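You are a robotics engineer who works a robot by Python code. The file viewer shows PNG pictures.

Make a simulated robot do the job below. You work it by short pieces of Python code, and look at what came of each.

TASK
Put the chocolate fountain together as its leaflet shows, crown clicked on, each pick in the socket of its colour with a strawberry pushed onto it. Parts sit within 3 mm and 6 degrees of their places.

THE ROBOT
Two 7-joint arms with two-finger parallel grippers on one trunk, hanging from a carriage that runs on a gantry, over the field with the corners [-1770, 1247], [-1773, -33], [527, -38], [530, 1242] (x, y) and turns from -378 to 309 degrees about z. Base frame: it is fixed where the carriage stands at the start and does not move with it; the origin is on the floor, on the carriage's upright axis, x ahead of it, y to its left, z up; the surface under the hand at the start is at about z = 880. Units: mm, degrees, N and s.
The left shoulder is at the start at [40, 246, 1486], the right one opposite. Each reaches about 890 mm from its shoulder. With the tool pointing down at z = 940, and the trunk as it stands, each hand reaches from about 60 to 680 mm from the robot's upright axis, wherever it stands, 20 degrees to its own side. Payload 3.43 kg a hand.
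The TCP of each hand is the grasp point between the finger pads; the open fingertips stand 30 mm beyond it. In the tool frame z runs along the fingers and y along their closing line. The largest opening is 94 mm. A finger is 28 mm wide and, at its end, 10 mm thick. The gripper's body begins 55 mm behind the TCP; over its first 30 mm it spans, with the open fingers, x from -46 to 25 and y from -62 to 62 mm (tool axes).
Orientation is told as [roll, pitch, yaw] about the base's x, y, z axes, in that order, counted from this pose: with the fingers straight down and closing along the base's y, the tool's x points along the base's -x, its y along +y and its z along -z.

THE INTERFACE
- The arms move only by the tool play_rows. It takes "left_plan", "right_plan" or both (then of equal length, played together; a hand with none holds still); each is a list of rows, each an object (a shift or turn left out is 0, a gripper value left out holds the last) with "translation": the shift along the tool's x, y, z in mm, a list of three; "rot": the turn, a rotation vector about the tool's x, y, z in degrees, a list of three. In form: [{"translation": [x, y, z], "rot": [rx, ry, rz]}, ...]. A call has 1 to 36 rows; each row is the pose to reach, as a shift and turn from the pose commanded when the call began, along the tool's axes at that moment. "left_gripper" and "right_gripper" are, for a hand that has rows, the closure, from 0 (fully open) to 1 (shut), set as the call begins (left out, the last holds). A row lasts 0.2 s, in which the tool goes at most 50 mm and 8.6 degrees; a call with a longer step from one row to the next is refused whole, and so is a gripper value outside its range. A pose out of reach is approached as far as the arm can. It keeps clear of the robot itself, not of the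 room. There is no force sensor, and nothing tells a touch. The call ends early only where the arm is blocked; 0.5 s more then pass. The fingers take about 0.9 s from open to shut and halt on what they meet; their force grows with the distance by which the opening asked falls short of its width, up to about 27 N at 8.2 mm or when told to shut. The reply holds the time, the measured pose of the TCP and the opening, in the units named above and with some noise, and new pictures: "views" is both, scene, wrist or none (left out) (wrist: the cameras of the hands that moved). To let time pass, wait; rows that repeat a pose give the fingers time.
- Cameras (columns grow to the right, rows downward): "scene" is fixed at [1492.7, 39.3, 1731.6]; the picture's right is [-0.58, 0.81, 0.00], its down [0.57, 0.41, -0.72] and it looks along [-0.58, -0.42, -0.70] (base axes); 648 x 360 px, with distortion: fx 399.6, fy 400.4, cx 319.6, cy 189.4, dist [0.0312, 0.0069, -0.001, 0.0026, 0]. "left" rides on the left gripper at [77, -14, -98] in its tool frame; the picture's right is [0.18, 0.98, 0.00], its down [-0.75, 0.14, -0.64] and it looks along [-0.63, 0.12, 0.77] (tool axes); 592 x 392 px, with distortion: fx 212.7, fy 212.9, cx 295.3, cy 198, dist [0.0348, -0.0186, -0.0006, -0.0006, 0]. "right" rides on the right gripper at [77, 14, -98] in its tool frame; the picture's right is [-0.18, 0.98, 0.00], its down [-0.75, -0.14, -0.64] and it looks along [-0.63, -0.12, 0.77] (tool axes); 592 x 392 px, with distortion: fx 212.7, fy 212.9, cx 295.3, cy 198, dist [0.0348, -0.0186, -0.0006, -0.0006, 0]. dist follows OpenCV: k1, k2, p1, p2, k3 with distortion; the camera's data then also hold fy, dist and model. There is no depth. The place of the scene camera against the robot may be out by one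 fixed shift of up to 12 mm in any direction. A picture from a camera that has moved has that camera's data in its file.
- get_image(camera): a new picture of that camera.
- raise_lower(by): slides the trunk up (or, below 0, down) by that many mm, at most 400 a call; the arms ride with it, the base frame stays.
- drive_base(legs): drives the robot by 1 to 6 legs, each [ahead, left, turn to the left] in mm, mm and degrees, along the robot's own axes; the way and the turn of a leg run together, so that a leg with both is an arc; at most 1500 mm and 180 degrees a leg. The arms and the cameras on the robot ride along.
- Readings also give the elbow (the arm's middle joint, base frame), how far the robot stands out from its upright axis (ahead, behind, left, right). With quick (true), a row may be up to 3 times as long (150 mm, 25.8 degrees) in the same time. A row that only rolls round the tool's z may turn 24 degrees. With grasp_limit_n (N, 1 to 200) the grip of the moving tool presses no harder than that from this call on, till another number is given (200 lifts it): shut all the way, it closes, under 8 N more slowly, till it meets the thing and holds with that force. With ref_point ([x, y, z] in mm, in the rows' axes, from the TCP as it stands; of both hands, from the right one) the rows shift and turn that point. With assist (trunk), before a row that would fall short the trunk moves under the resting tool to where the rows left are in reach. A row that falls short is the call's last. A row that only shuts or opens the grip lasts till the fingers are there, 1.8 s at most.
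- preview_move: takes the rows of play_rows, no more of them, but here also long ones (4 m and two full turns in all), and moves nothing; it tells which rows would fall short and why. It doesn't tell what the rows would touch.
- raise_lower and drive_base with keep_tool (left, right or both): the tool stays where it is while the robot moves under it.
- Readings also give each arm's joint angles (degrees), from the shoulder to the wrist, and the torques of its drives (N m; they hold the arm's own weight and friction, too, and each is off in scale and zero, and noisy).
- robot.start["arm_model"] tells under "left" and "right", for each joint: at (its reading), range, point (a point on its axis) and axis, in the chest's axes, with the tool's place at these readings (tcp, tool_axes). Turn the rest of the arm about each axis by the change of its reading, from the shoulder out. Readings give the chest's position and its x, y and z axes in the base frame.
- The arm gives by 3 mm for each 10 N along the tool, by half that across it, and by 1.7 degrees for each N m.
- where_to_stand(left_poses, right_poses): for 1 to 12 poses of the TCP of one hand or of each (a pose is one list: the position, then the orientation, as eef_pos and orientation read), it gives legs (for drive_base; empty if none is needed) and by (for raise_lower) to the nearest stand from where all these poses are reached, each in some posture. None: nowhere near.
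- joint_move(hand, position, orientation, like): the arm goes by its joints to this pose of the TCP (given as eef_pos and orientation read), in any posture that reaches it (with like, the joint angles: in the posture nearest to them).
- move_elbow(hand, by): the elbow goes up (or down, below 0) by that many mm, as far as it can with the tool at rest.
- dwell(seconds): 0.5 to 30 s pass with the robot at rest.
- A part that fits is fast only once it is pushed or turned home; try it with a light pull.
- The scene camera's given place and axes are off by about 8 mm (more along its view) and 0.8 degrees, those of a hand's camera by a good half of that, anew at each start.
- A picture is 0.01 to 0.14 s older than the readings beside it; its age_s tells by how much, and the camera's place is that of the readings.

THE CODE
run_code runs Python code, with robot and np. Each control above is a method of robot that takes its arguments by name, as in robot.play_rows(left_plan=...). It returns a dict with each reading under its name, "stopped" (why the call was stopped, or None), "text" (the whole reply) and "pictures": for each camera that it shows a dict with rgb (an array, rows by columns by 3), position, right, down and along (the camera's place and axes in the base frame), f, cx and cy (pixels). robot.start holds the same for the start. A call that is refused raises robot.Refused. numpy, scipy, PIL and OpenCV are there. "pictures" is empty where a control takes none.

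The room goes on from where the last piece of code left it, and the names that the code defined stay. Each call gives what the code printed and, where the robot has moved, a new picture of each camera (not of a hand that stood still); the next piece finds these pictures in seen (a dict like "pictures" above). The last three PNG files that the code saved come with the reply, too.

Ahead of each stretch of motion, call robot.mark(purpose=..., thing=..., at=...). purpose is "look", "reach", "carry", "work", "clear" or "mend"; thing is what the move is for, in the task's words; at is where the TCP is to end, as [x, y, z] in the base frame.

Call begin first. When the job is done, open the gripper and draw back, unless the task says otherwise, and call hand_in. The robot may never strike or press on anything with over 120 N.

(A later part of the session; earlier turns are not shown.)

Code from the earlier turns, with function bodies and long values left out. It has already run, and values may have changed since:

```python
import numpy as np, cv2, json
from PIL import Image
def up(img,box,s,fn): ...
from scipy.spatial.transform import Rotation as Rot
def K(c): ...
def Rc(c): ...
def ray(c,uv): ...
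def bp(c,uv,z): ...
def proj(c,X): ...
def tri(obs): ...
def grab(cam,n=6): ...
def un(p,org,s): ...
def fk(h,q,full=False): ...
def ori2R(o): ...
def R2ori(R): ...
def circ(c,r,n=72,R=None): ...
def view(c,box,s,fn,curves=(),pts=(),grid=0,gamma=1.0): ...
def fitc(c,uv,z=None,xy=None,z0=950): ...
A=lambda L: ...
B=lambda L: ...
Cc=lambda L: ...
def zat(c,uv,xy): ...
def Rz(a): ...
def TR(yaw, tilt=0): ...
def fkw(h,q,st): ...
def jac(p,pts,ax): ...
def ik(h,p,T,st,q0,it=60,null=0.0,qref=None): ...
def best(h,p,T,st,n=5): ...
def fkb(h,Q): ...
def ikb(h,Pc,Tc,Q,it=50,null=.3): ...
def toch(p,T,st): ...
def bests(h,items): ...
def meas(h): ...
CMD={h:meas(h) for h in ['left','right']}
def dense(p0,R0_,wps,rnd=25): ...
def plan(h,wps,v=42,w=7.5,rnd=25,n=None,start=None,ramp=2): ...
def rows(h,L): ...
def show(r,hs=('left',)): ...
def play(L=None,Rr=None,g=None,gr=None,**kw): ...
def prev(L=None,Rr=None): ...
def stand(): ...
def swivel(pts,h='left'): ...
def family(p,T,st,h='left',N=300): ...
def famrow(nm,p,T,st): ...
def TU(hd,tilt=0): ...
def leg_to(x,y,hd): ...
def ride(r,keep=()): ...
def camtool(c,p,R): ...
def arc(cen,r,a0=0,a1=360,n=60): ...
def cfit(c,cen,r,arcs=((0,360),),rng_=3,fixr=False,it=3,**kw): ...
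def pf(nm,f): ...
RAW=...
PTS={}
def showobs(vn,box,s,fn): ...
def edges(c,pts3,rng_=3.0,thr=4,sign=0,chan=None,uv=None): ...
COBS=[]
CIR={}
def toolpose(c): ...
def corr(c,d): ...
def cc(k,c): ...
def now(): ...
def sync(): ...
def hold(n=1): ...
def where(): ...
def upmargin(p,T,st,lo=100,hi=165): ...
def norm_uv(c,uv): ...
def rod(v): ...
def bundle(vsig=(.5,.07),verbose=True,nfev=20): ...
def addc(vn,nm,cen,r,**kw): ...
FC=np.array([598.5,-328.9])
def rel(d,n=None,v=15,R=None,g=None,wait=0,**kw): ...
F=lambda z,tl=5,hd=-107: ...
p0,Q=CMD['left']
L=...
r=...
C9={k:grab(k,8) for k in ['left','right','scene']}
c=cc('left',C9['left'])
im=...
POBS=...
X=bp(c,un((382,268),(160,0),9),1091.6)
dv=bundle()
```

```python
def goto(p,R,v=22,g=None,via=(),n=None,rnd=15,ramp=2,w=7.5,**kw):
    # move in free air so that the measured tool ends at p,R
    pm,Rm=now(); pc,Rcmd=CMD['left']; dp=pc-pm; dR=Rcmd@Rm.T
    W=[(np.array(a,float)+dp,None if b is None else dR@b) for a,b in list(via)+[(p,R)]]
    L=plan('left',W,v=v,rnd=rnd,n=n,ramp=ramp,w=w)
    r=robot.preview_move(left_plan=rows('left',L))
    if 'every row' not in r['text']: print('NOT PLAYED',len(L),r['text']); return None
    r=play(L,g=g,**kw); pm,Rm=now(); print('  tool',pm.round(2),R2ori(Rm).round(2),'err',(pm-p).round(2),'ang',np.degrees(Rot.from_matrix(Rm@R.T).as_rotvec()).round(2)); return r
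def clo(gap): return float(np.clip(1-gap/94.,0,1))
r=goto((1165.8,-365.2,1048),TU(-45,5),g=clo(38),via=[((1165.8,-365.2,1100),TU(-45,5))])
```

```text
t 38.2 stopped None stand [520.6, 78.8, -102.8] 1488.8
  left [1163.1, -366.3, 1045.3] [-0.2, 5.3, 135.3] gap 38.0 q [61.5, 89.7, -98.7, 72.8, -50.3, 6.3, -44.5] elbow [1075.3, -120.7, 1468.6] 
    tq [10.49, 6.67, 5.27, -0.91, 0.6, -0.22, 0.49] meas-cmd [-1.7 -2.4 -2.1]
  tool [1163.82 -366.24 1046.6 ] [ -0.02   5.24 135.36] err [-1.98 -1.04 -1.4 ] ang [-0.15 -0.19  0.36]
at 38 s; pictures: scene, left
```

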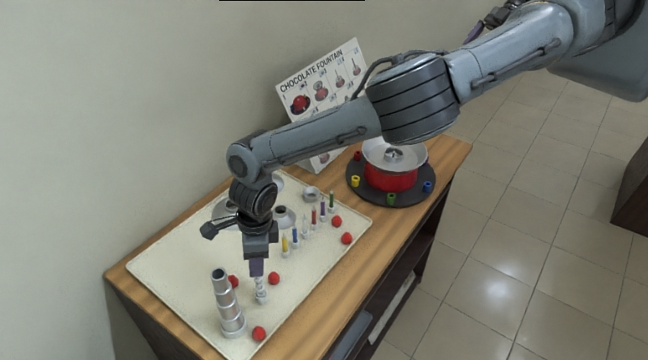

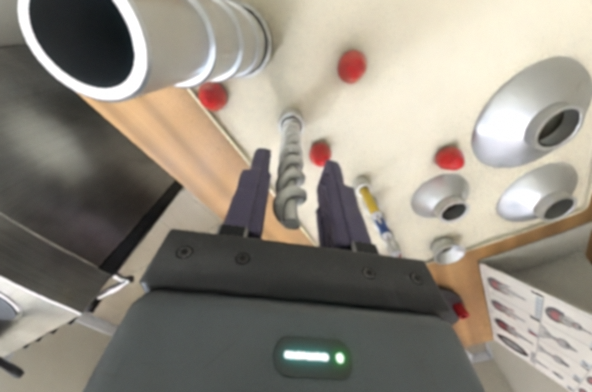

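```python
r=rel([2.2,1.4,0],n=1,g=1.0,wait=4); p,R=where()
C10={k:grab(k,6) for k in ['left']}; c=cc('left',C10['left'])
ax=[(1166.4,-365.8,z) for z in np.arange(884,1073,8)]
view(c,(255,100,335,235),9,'a.png',[ax,circ((1166.5,-366,906),12)])
```

```text
t 39.3 stopped None stand [520.6, 78.8, -102.8] 1488.8
  left [1165.6, -367.1, 1045.6] [-0.2, 5.3, 135.3] gap 19.4 q [61.4, 89.7, -98.7, 72.4, -50.2, 6.6, -44.8] elbow [1075.3, -120.7, 1468.6] 
    tq [10.46, 6.01, 5.25, -0.98, 0.56, -0.12, 0.42] meas-cmd [-1.4 -4.6 -1.8]
  tool [1165.15 -367.8  1046.78] [ -0.01   5.26 135.47] vs cmd [-1.85 -5.28 -0.64]
at 39 s; pictures: scene, left, a.png
```

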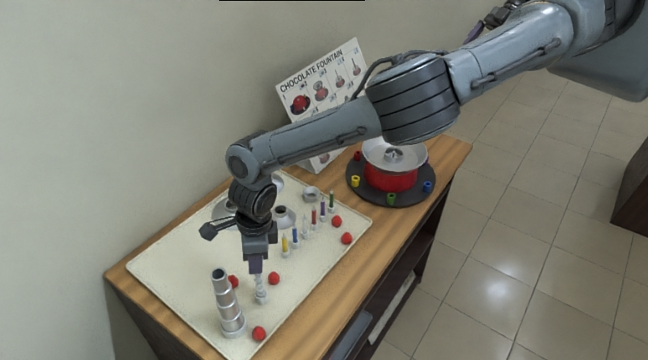

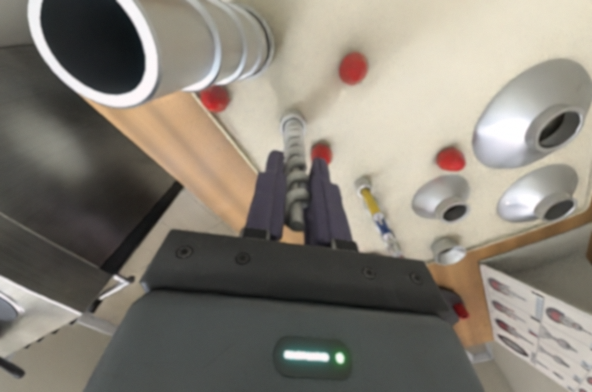

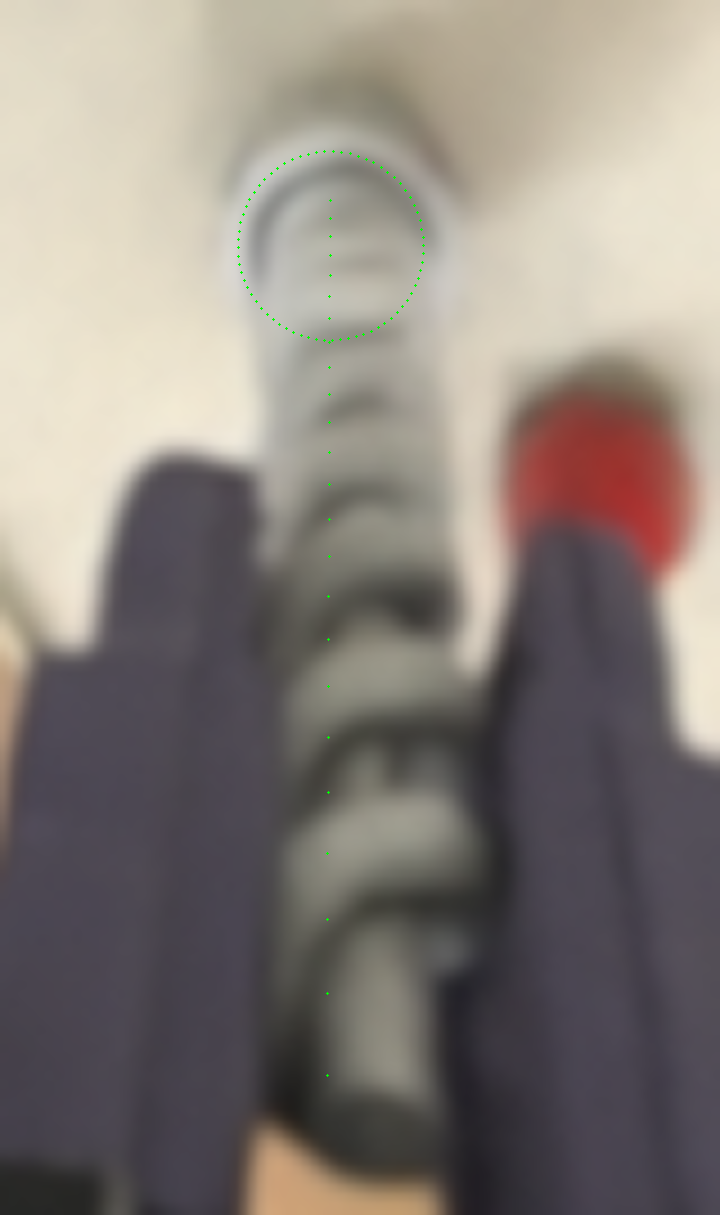

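```python
robot.mark(purpose='carry',thing='auger of the chocolate fountain',at=[598,-329,1118])
p,R=now(); AUGB=R.T@(np.array([1166.2,-366.2,884])-p); print(AUGB)
p0,Q=CMD['left']; Rp=TU(-107,5.25); t=np.r_[FC,995]-Rp@AUGB; print(t)
L=plan('left',[(p0+[0,0,95],Q),((1060,-350,1182),TU(-55,5)),((t[0],t[1],1190),Rp),(t,Rp)],rnd=40,v=38)
r=prev(L)
if 'every row' in r['text']: r=play(L); where()
```

```text
[-15.28904496  -1.8545213  162.05972453]
[ 596.61068088 -328.7366585  1157.77884461]
21 rows: every row is in reach
t 43.9 stopped None stand [520.6, 78.8, -102.8] 1488.9
  left [596.0, -333.4, 1155.0] [-0.2, 5.2, 73.0] gap 19.5 q [98.0, 38.0, -113.6, 124.6, -70.4, -10.3, -9.2] elbow [867.7, -334.2, 1518.7] 
    tq [22.77, -2.67, 5.96, 2.35, 0.47, -0.18, 0.46] meas-cmd [-0.6 -4.7 -2.8]
  tool [ 594.91 -333.14 1156.47] [-0.14  5.07 73.3 ] vs cmd [-1.7  -4.41 -1.31]
at 44 s; pictures: scene, left
```

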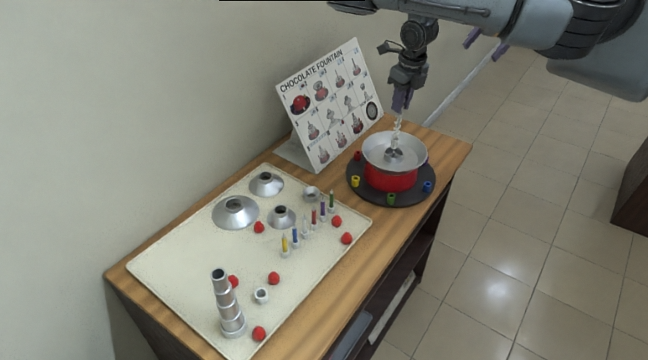

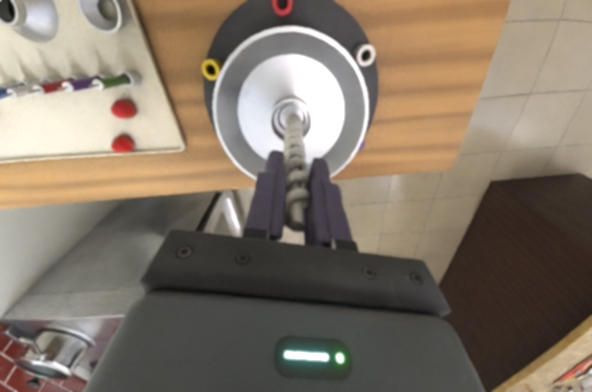

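```python
C11={k:grab(k,10) for k in ['left','right','scene']}; p,R=toolpose(C11['left']); b=p+R@AUGB; print(b)
top=p+R@np.array([2,0,-25.]); ax=[b+(top-b)*t for t in np.linspace(0,1,20)]
cv=[ax,circ(b,9),circ(np.r_[FC,977.5],26.1)]
view(cc('left',C11['left']),(262,88,322,158),16,'a.png',cv[:],pts=[PTS['pin'],PTS['hub']])
im=view(cc('right',C11['right']),(280,65,360,190),10,None,cv,pts=[PTS['pin']]); im2=view(cc('right',C11['right']),(280,65,360,190),10,None); Image.fromarray(np.hstack([im[::-1,::-1],im2[::-1,::-1]])).save('b.png')
im=view(cc('scene',C11['scene']),(375,100,420,170),16,None,cv,pts=[PTS['pin']]); im2=view(cc('scene',C11['scene']),(375,100,420,170),16,None); Image.fromarray(np.hstack([im,im2])).save('c.png')
```

```text
[ 597.33101322 -332.92470405  993.6942939 ]
at 44 s; pictures: a.png, b.png, c.png
```

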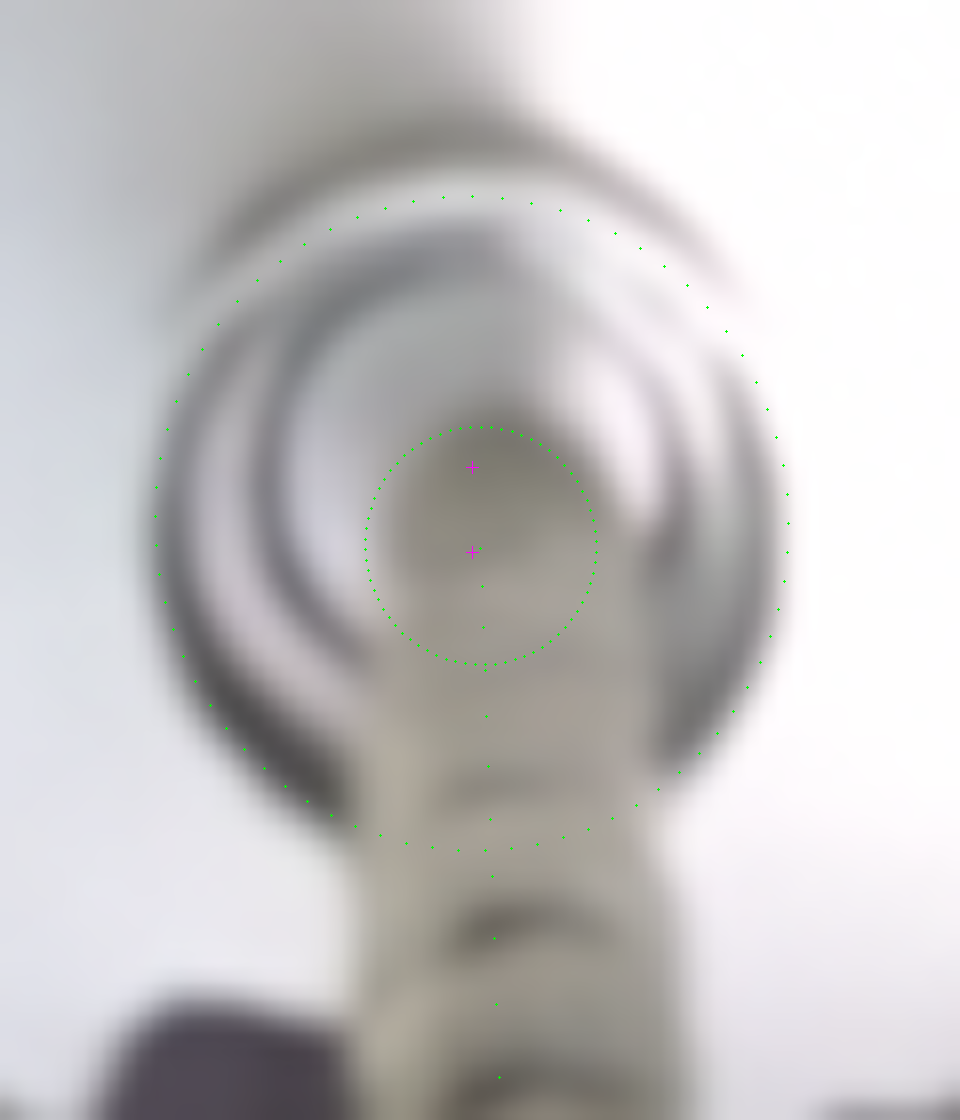

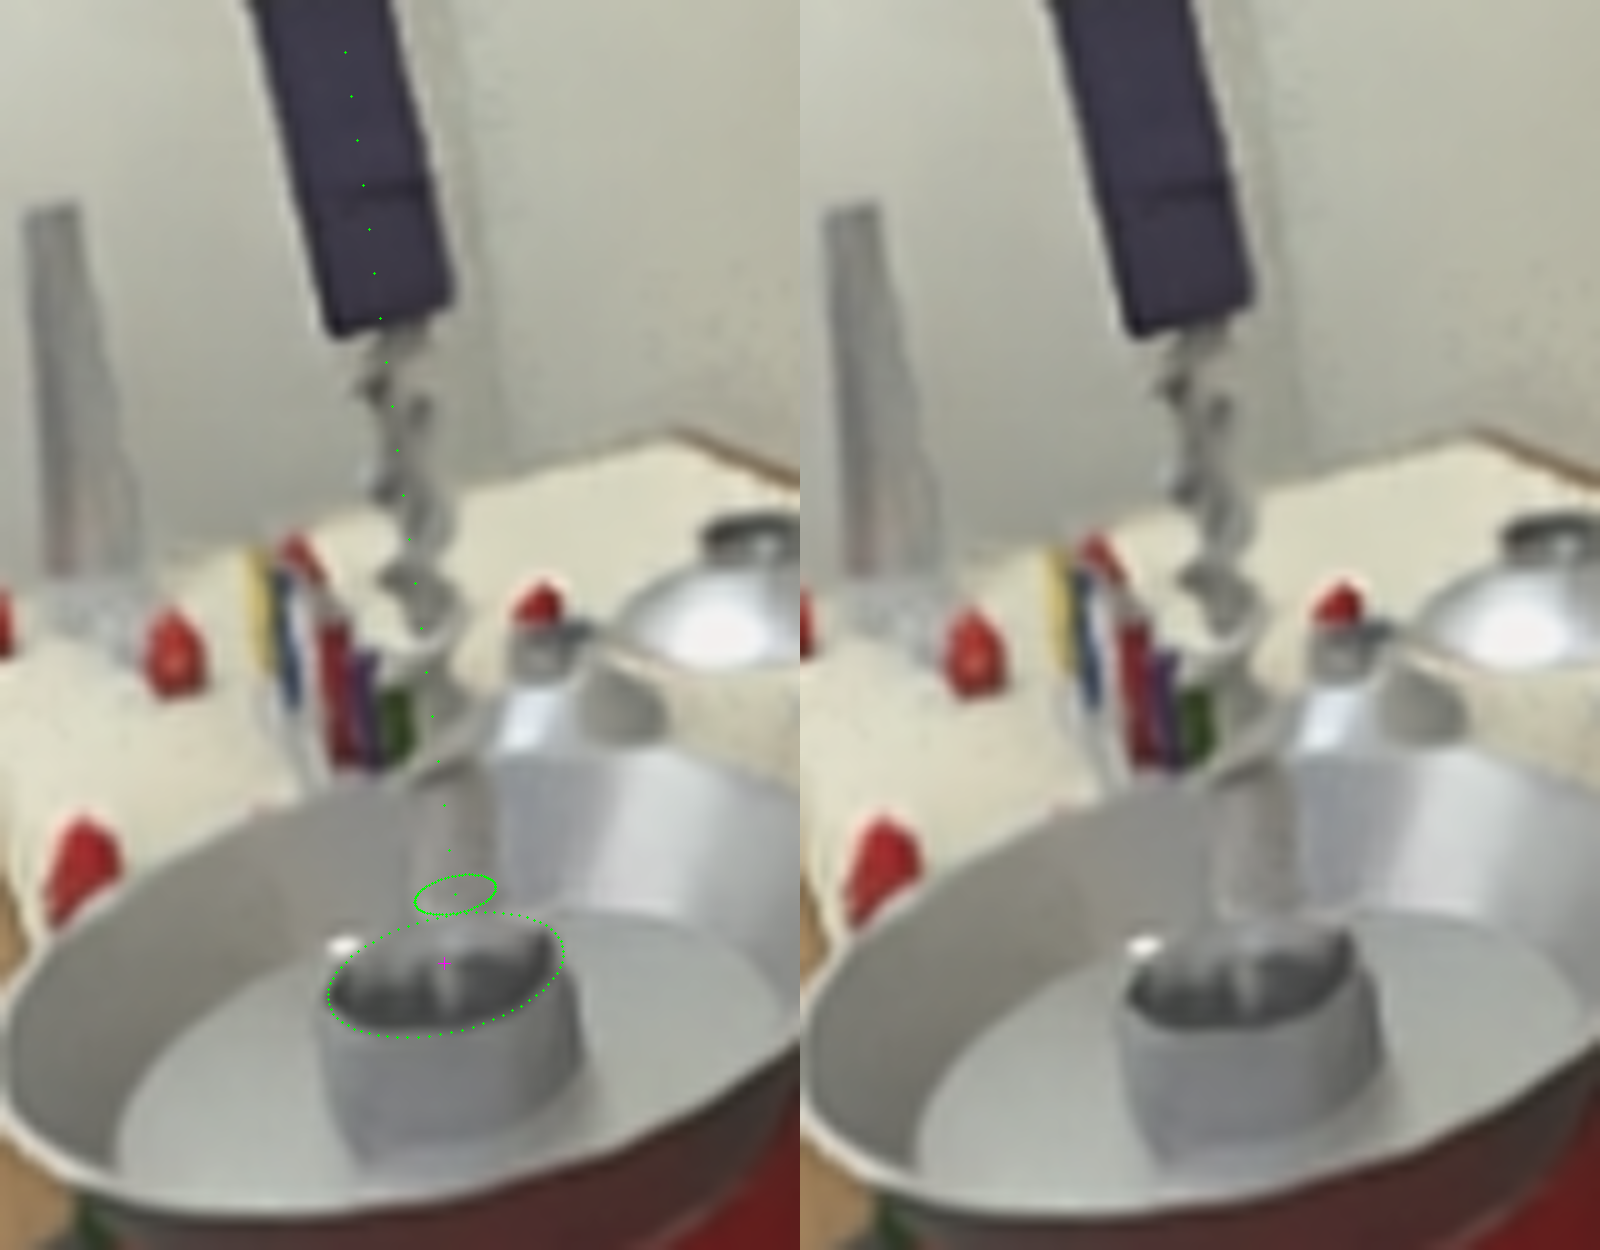

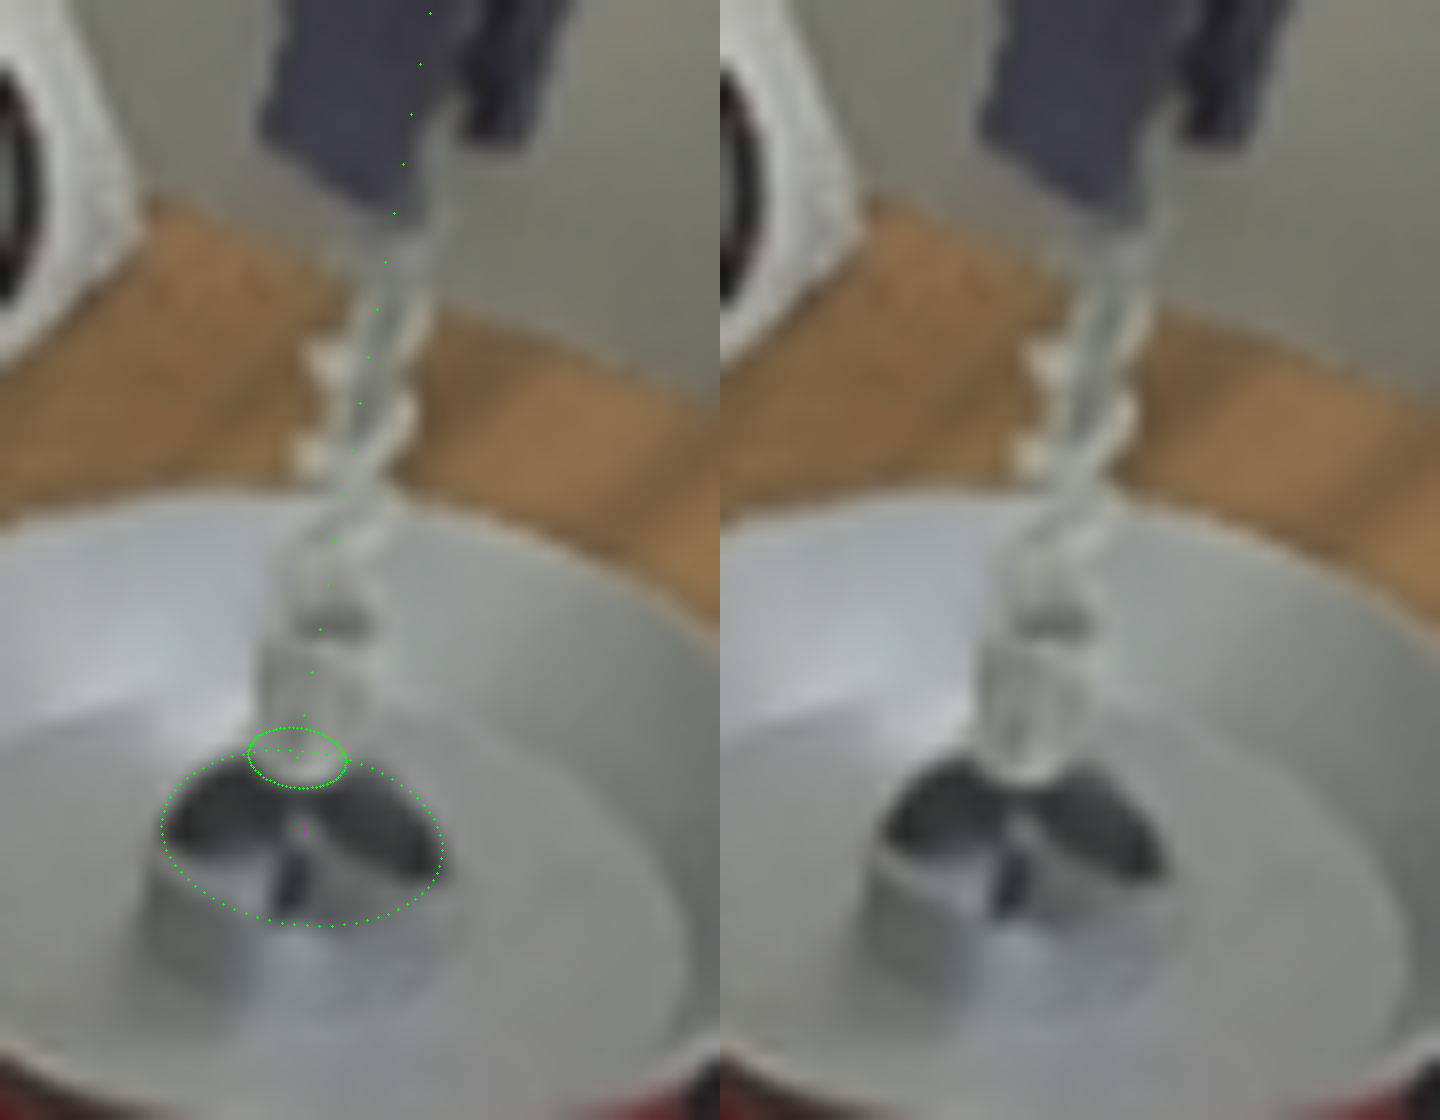

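```python
FC=np.array([598.55,-328.7])
AUGB=R.T@(np.array([595.6,-333.0,993.7])-p)
def part(off): p,R=now(); return p+R@off
def shift(d,prof=(.6,1,1),zprof=(.3,.65,1),**kw):
    p0,Q=CMD['left']; d=np.array(d,float)
    return play([(p0+[d[0]*a,d[1]*a,d[2]*b],Q) for a,b in zip(prof,zprof)],**kw)
b=part(AUGB); r=shift(np.r_[FC,985]-b); b=part(AUGB); print(b.round(2),'err',(b[:2]-FC).round(2))
```

```text
t 44.8 stopped None stand [520.6, 78.8, -102.8] 1488.9
  left [597.3, -327.5, 1148.4] [-0.3, 5.2, 73.2] gap 19.5 q [97.1, 38.4, -114.1, 125.3, -70.0, -11.7, -9.1] elbow [868.8, -335.2, 1512.4] 
    tq [23.35, -3.13, 5.55, 1.75, 0.54, -0.2, 0.42] meas-cmd [-2.3 -3.1 -0.7]
[ 599.33 -326.57  986.58] err [0.78 2.13]
at 45 s; pictures: scene, left
```

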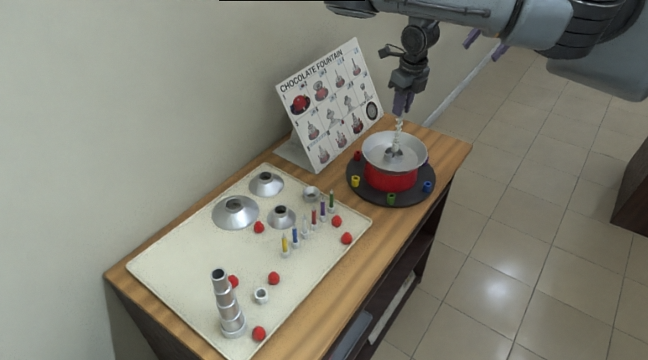

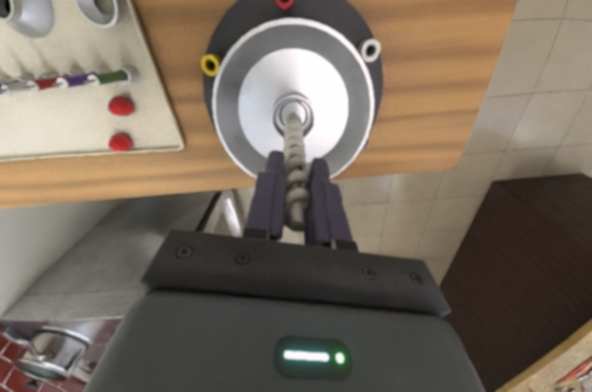

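```python
r=shift([-.7,-1.8,-4.2],prof=(1,1),zprof=(.5,1)); b=part(AUGB); print(b.round(2),'err',(b[:2]-FC).round(2))
def augview():
    C={k:grab(k,8) for k in ['left','right']}; p,R=toolpose(C['left']); b=p+R@AUGB
    cv=[circ(b,9.3),circ(np.r_[FC,954.3],17.2)]
    im=view(cc('left',C['left']),(268,92,318,148),16,None,cv); im2=view(cc('left',C['left']),(268,92,318,148),16,None,gamma=1.5); Image.fromarray(np.hstack([im,im2])).save('a.png')
    im=view(cc('right',C['right']),(295,65,340,115),16,None,cv[:1],pts=[PTS['pin']]); im2=view(cc('right',C['right']),(295,65,340,115),16,None); Image.fromarray(np.hstack([im[::-1,::-1],im2[::-1,::-1]])).save('b.png')
augview()
```

```text
t 45.4 stopped None stand [520.6, 78.8, -102.8] 1488.9
  left [597.1, -329.1, 1143.9] [-0.3, 5.2, 73.2] gap 19.5 q [96.6, 38.2, -114.3, 124.5, -69.7, -12.1, -9.6] elbow [868.4, -336.3, 1511.0] 
    tq [22.33, -2.82, 5.19, 2.54, 0.47, -0.11, 0.44] meas-cmd [-1.8 -2.9 -1. ]
[ 599.4  -328.81  981.  ] err [ 0.85 -0.11]
at 45 s; pictures: scene, left, a.png, b.png
```

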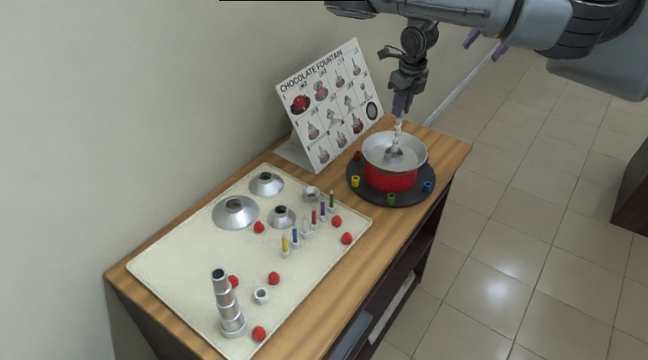

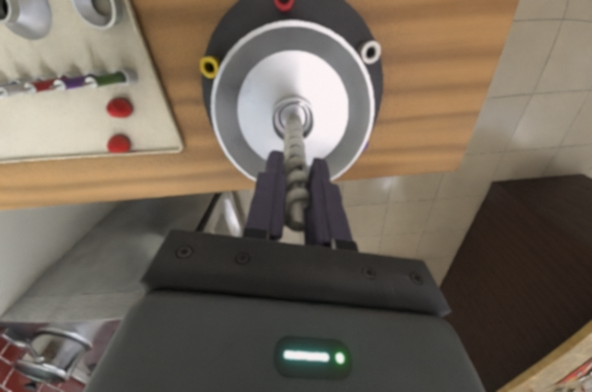

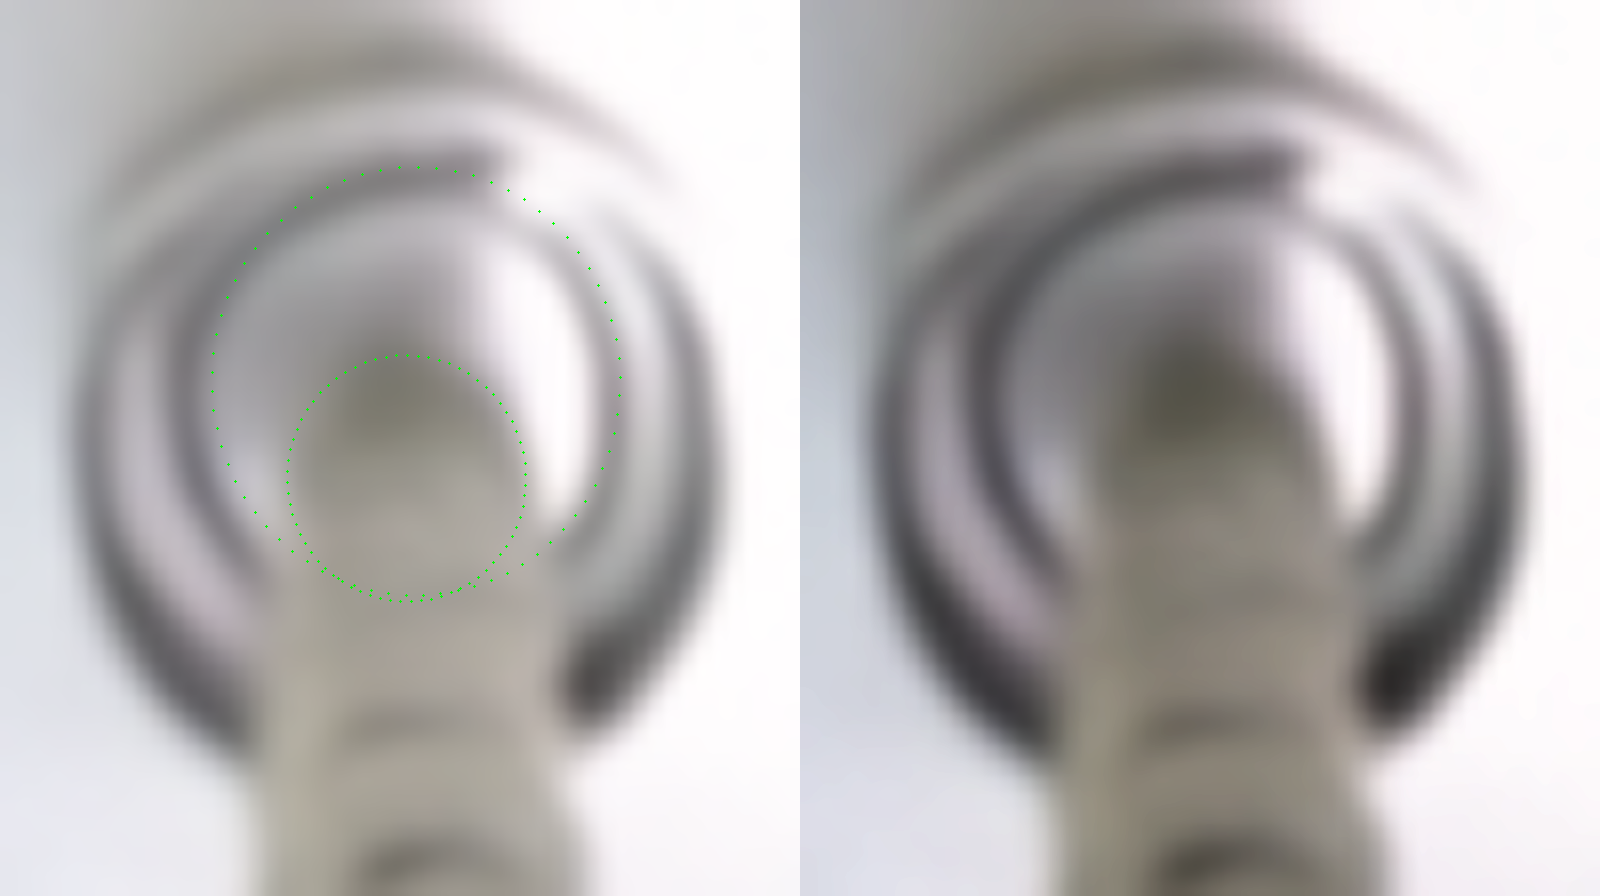

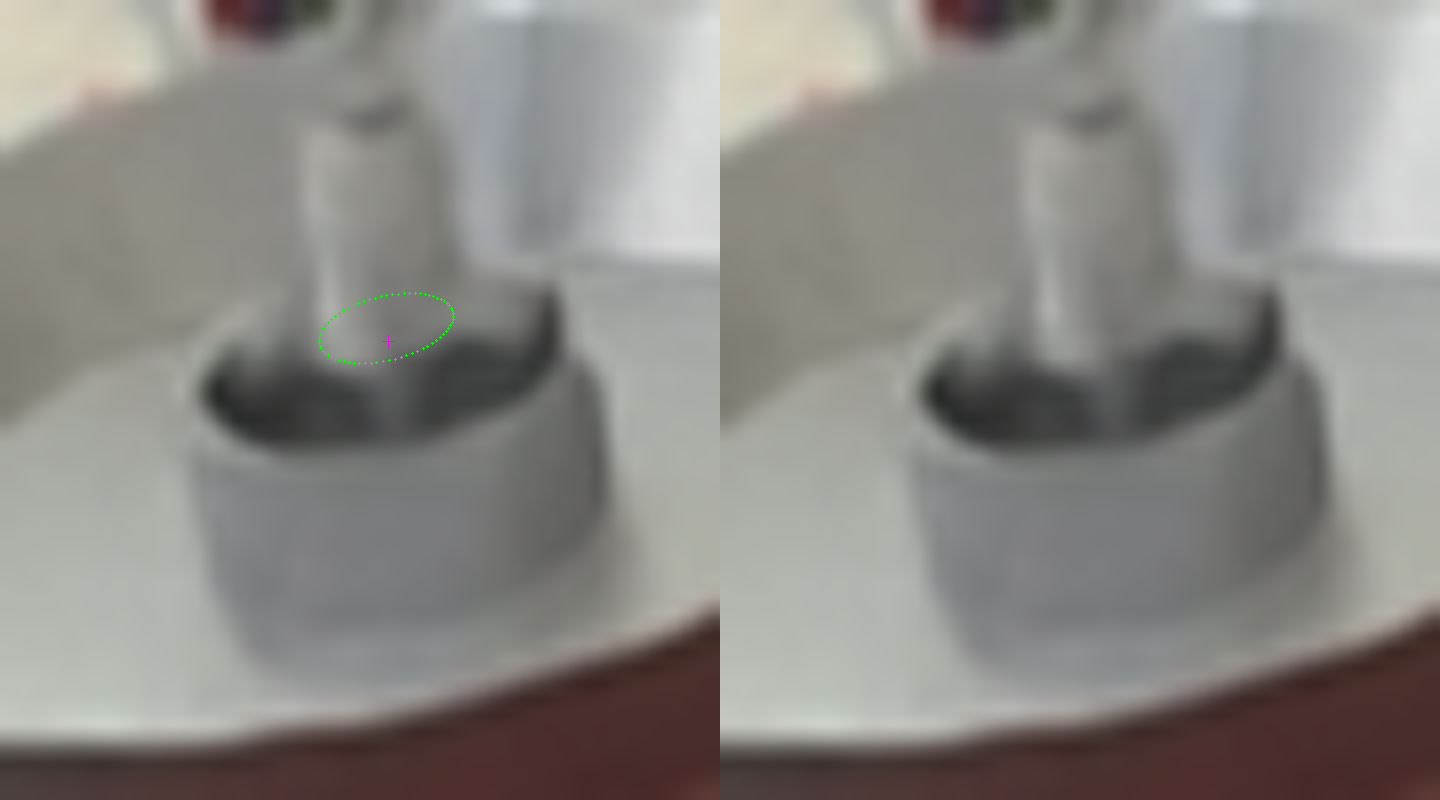

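```python
r=shift([0,.3,-9],prof=(1,1,1),zprof=(.3,.65,1)); b=part(AUGB); print(b.round(2),'err',(b[:2]-FC).round(2))
if b[2]<974:
    r=shift([0,0,-(b[2]-954.3)-1.5],prof=(1,1,1,1),zprof=(.3,.6,.85,1)); b=part(AUGB); print(b.round(2),'err',(b[:2]-FC).round(2))
augview()
```

```text
t 46.5 stopped None stand [520.6, 78.8, -102.8] 1488.9
  left [598.0, -327.5, 1134.2] [-0.4, 5.3, 73.1] gap 19.5 q [95.4, 37.8, -114.9, 124.1, -69.1, -13.5, -9.8] elbow [864.1, -340.6, 1504.1] 
    tq [22.64, -2.38, 5.84, 2.55, 0.73, -0.11, 0.42] meas-cmd [-0.9 -1.6 -1.7]
[ 598.34 -329.91  973.  ] err [-0.21 -1.21]
t 47.5 stopped None stand [520.6, 78.8, -102.8] 1489.2
  left [598.7, -327.3, 1118.3] [-0.3, 5.0, 73.1] gap 19.5 q [93.3, 37.5, -115.7, 122.3, -67.6, -15.1, -11.5] elbow [866.0, -339.9, 1492.9] 
    tq [18.07, -2.06, 4.34, 1.35, 0.84, -0.27, 0.45] meas-cmd [-0.2 -1.4  2.6]
[ 599.63 -328.65  956.41] err [1.08 0.05]
at 48 s; pictures: scene, left, a.png, b.png
```

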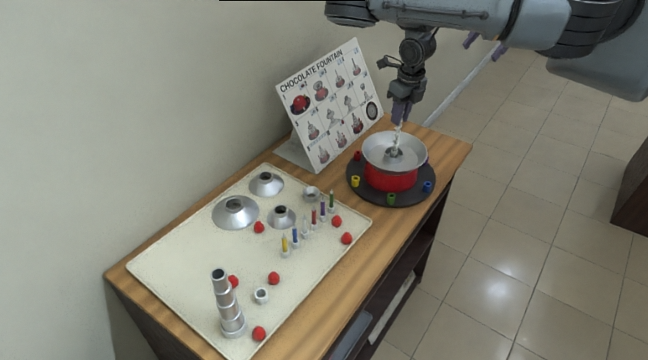

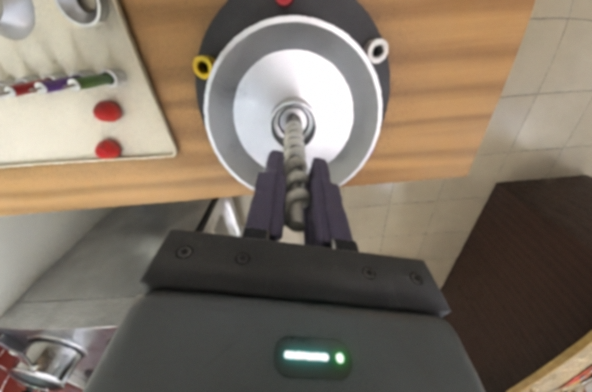

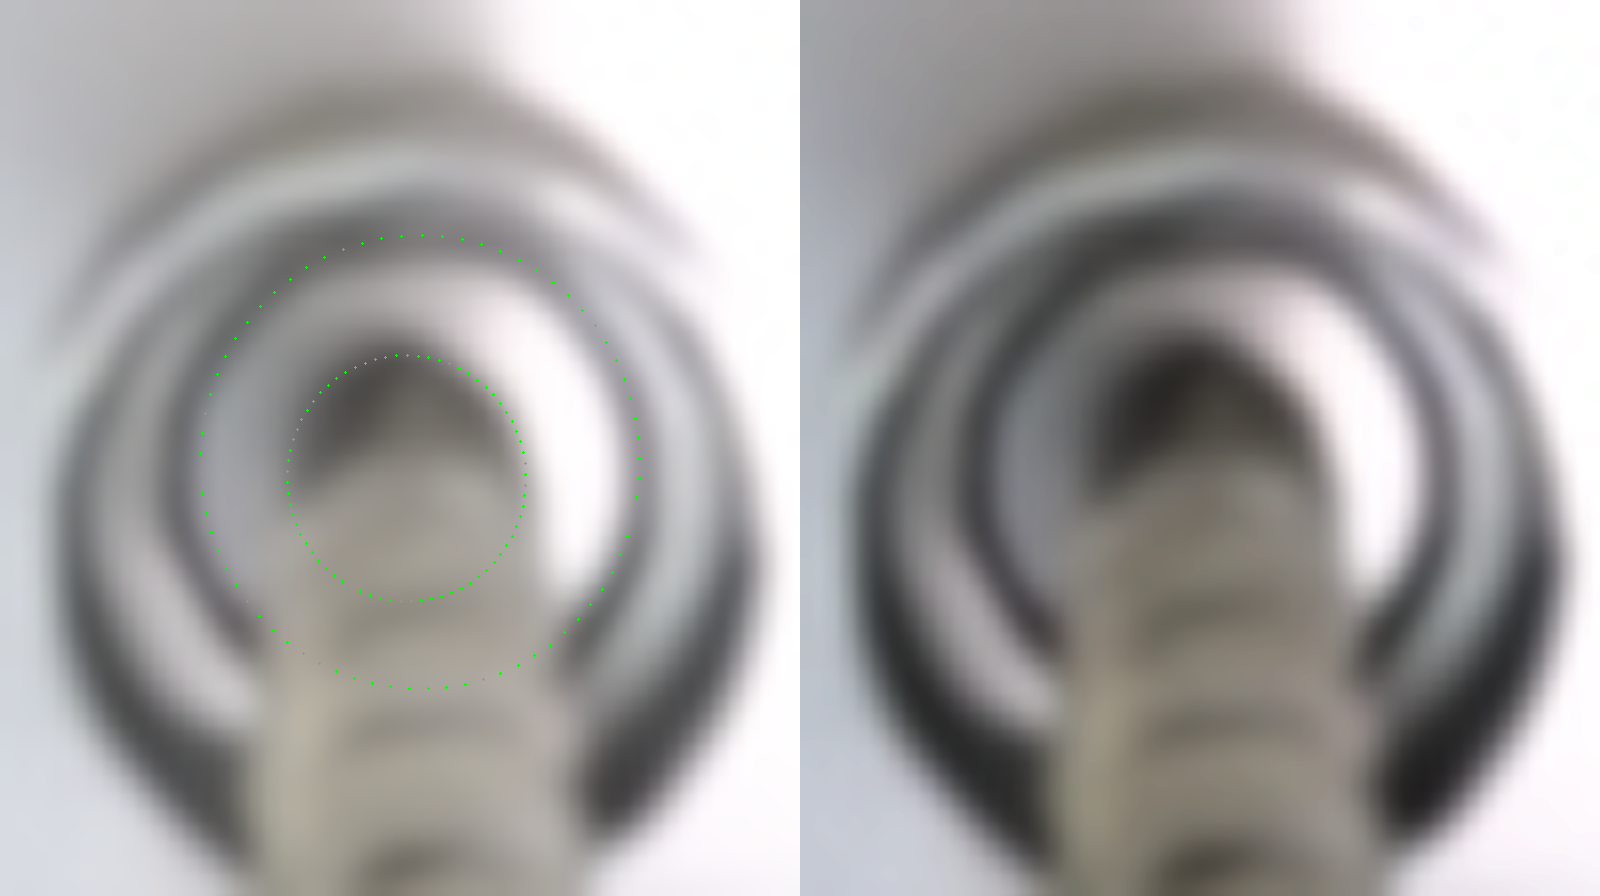

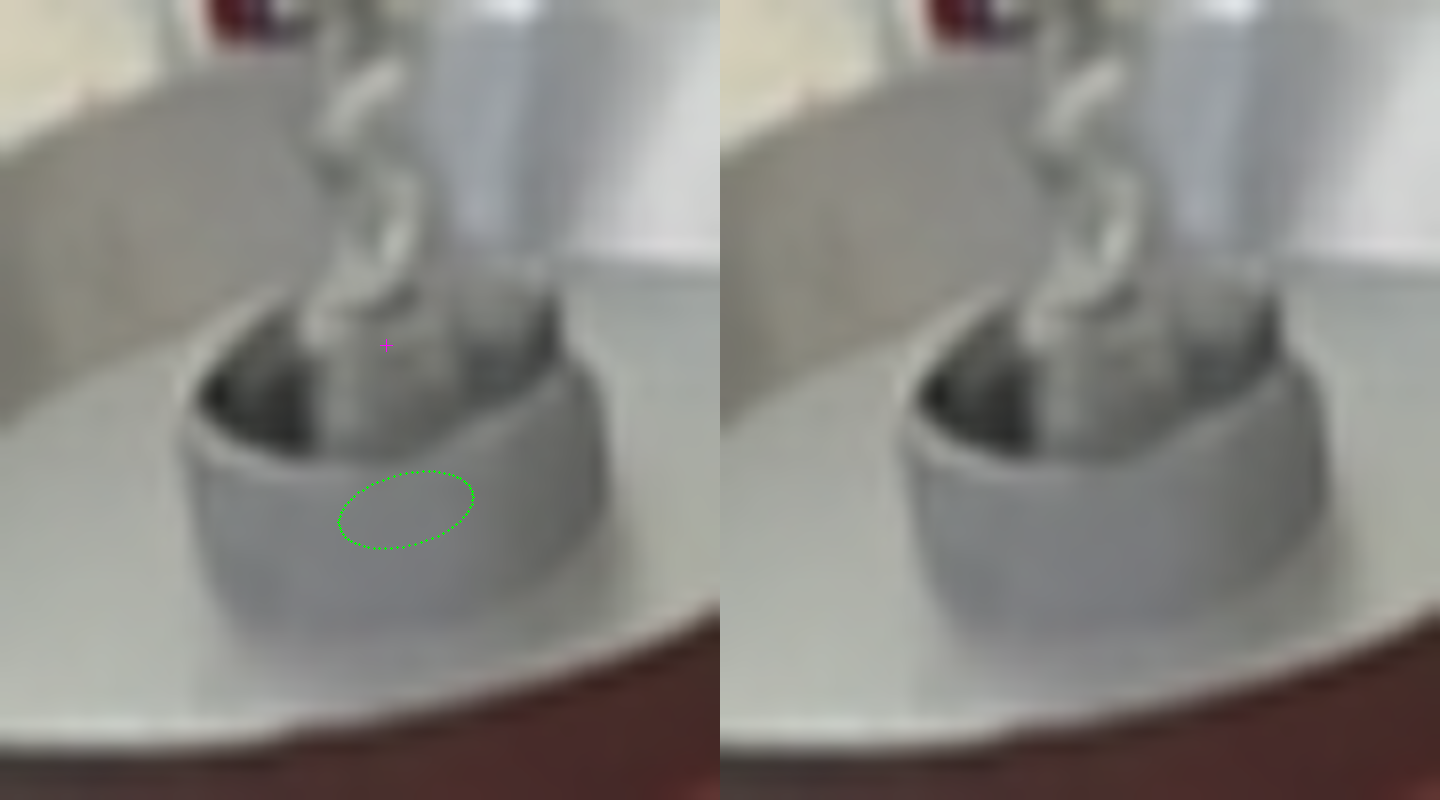

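```python
robot.mark(purpose='clear',thing='auger of the chocolate fountain',at=[598,-329,1200])
r=rel([0,0,2.5],n=1,g=clo(50),wait=2); where()
C12={k:grab(k,10) for k in ['left','right','scene']}
ax=[np.r_[FC,z] for z in np.arange(954.3,1145,9.5)]
view(cc('left',C12['left']),(255,100,335,240),8,'a.png',[ax])
c=cc('left',C10['left'])
view(c,(10,0,290,110),5,'b.png',[circ(CIR['towtop'][:3],11.3),circ(CIR['towtop'][:3],15)])
```

```text
t 48.2 stopped None stand [520.6, 78.8, -102.8] 1488.7
  left [597.8, -329.2, 1117.0] [-0.3, 5.0, 73.1] gap 49.7 q [93.2, 37.5, -115.7, 122.2, -67.6, -15.1, -11.7] elbow [868.3, -338.8, 1492.7] 
    tq [22.61, -2.46, 6.15, 2.3, 0.5, -0.29, 0.48] meas-cmd [-1.1 -3.3 -1.2]
  tool [ 598.3  -328.52 1116.76] [-0.19  4.98 73.17] vs cmd [-0.56 -2.59 -1.41]
at 48 s; pictures: scene, left, a.png, b.png
```

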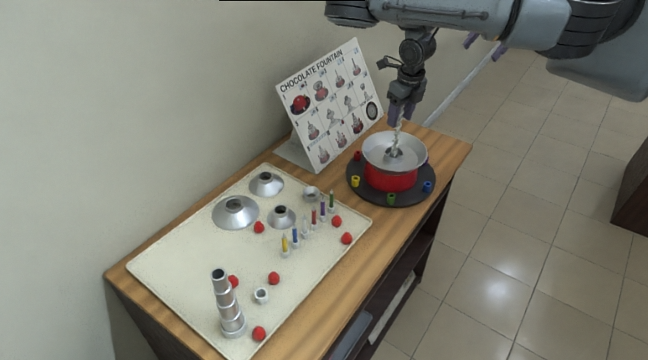

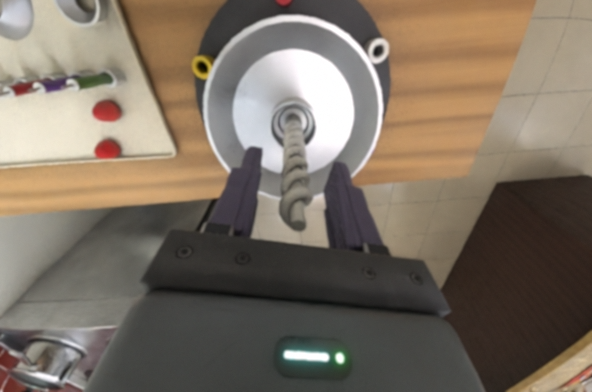

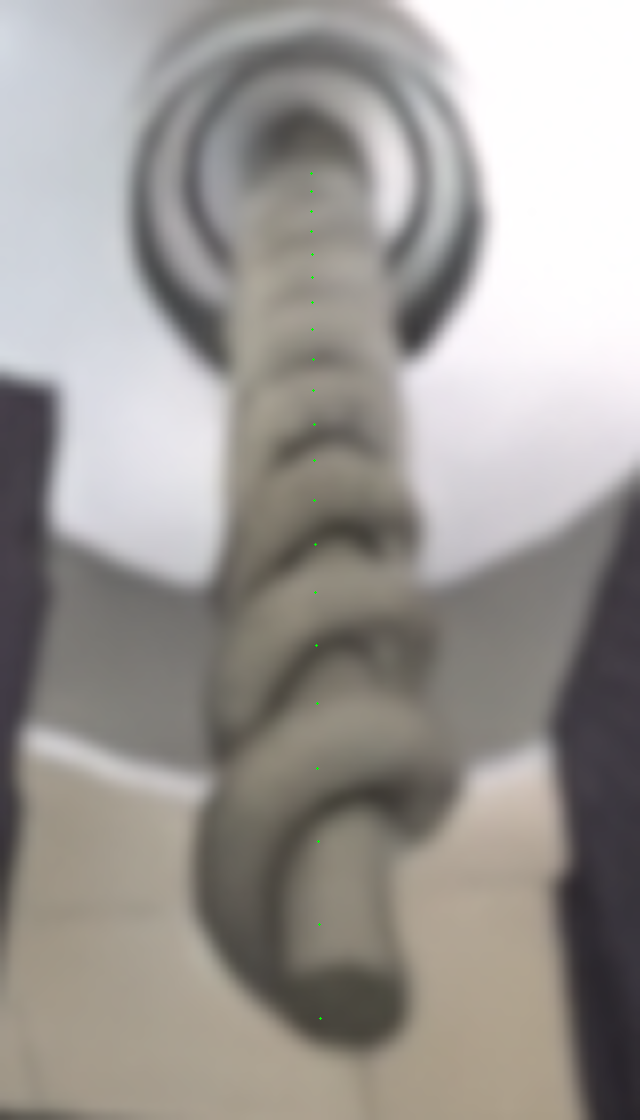

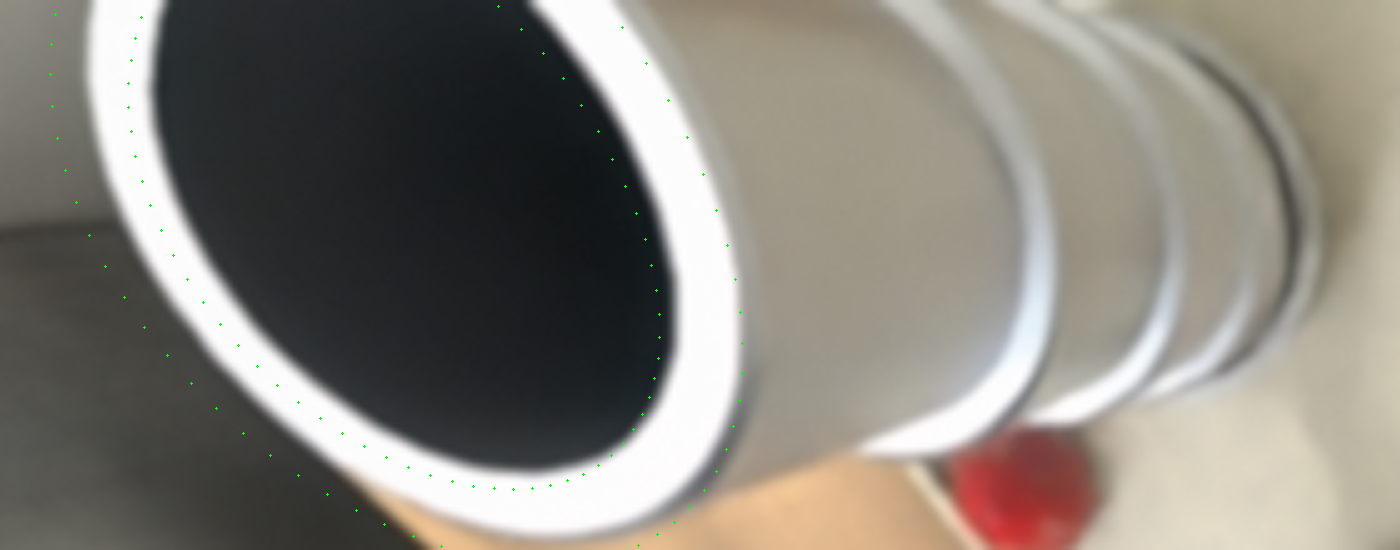

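```python
def pv(seq,nm=''):
    r=robot.preview_move(left_plan=rows('left',[(np.array(p,float),R) for p,R in seq])); print(nm,r['text'][:230]); return r
for tl in (0,5,12):
  for hd in (-107,):
    seq=[F(1200),((1255,-370,1170),TU(-40,tl)),((1255,-370,1080),TU(-40,tl)),((1255,-370,1170),TU(-40,tl)),((900,-380,1330),TU(-75,tl)),F(1360,tl,hd),F(1300,tl,hd),F(1250,tl,hd),F(1200,tl,hd),F(1155,tl,hd),F(1230,tl,hd)]
    pv(seq,(tl,hd))
```

```text
(0, -107) left hand would fall short: row 10 (row 10: joint 1, 2 at its end (1 is at the shoulder); short by 28.0 mm and 0.0 degrees; another posture of the arm reaches the last pose; with assist the robot looks for a place from which the r
(5, -107) left hand would fall short: row 10 (row 10: joint 1, 2 at its end (1 is at the shoulder); short by 20.0 mm and 0.0 degrees; another posture of the arm reaches the last pose; with assist the robot looks for a place from which the r
(12, -107) left hand would fall short: row 10 (row 10: joint 1, 2 at its end (1 is at the shoulder); short by 16.0 mm and 0.0 degrees; another posture of the arm reaches the last pose; with assist the robot looks for a place from which the r
at 48 s; pictures: scene
```

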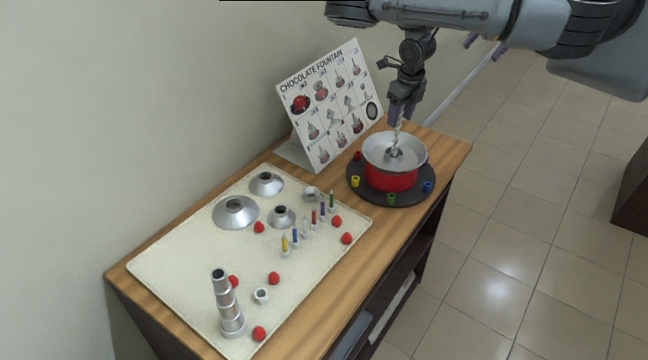

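```python
for tl in (5,):
  for mid in ([((1000,-330,1205),TU(-60,tl)),((760,-330,1215),TU(-90,tl)),((680,-330,1355),TU(-100,tl))],[((900,-330,1205),TU(-70,tl)),((660,-330,1355),TU(-100,tl))]):
    seq=[F(1200),((1255,-370,1170),TU(-40,tl)),((1255,-370,1080),TU(-40,tl)),((1255,-370,1130),TU(-40,tl)),((1200,-350,1200),TU(-45,tl))]+mid+[F(1360,tl),F(1300,tl),F(1250,tl),F(1200,tl),F(1150,tl),F(1230,tl)]
    pv(seq,tl)
```

```text
5 left hand would fall short: row 7, 13 (row 7: joint 5 at its end (1 is at the shoulder); short by 104.0 mm and 13.0 degrees; another posture of the arm reaches the last pose; with assist the robot looks for a place from which the 
5 left hand would fall short: row 12 (row 12: joint 1, 2 at its end (1 is at the shoulder); short by 21.0 mm and 0.0 degrees; another posture of the arm reaches the last pose; with assist the robot looks for a place from which the r
at 48 s; pictures: scene
```

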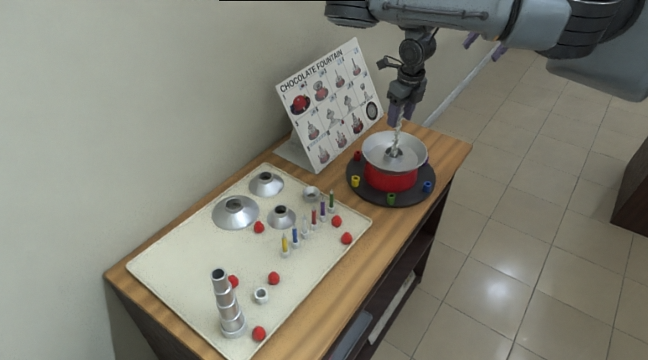

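```python
robot.mark(purpose='reach',thing='tower of the chocolate fountain',at=[1255,-370,1082])
p0,Q=now()
r=goto((1254.5,-369.3,1140),TU(-40,5),via=[(p0+[0,0,85],Q),((900,-360,1195),TU(-72,5)),((1254.5,-369.3,1175),TU(-40,5))],v=42,rnd=35)
C13=grab('left',8); c=cc('left',C13)
f=pf('top',cfit(c,CIR['towtop'][:3],11.3,sign=1,rng_=4))
view(c,(240,50,350,200),8,'a.png',[circ(CIR['towtop'][:3],11.3),circ((1255,-370.3,904),26)])
```

```text
t 53.1 stopped None stand [520.6, 78.8, -102.8] 1490.0
  left [1255.0, -368.5, 1143.3] [0.4, 4.8, 139.6] gap 49.7 q [74.6, 89.5, -95.0, 51.2, -69.0, 10.7, -62.7] elbow [1073.9, -127.0, 1476.9] 
    tq [10.42, 3.11, 4.92, -0.41, 0.72, -0.14, 0.5] meas-cmd [-0.1 -1.8  1.9]
  tool [1254.48 -369.6  1142.28] [  0.61   4.88 139.67] err [-0.02 -0.3   2.28] ang [-0.39  0.48 -0.38]
top [1257.6  -370.69 1094.91] r 11.19 n 72 res 0.08
at 53 s; pictures: scene, left, a.png
```

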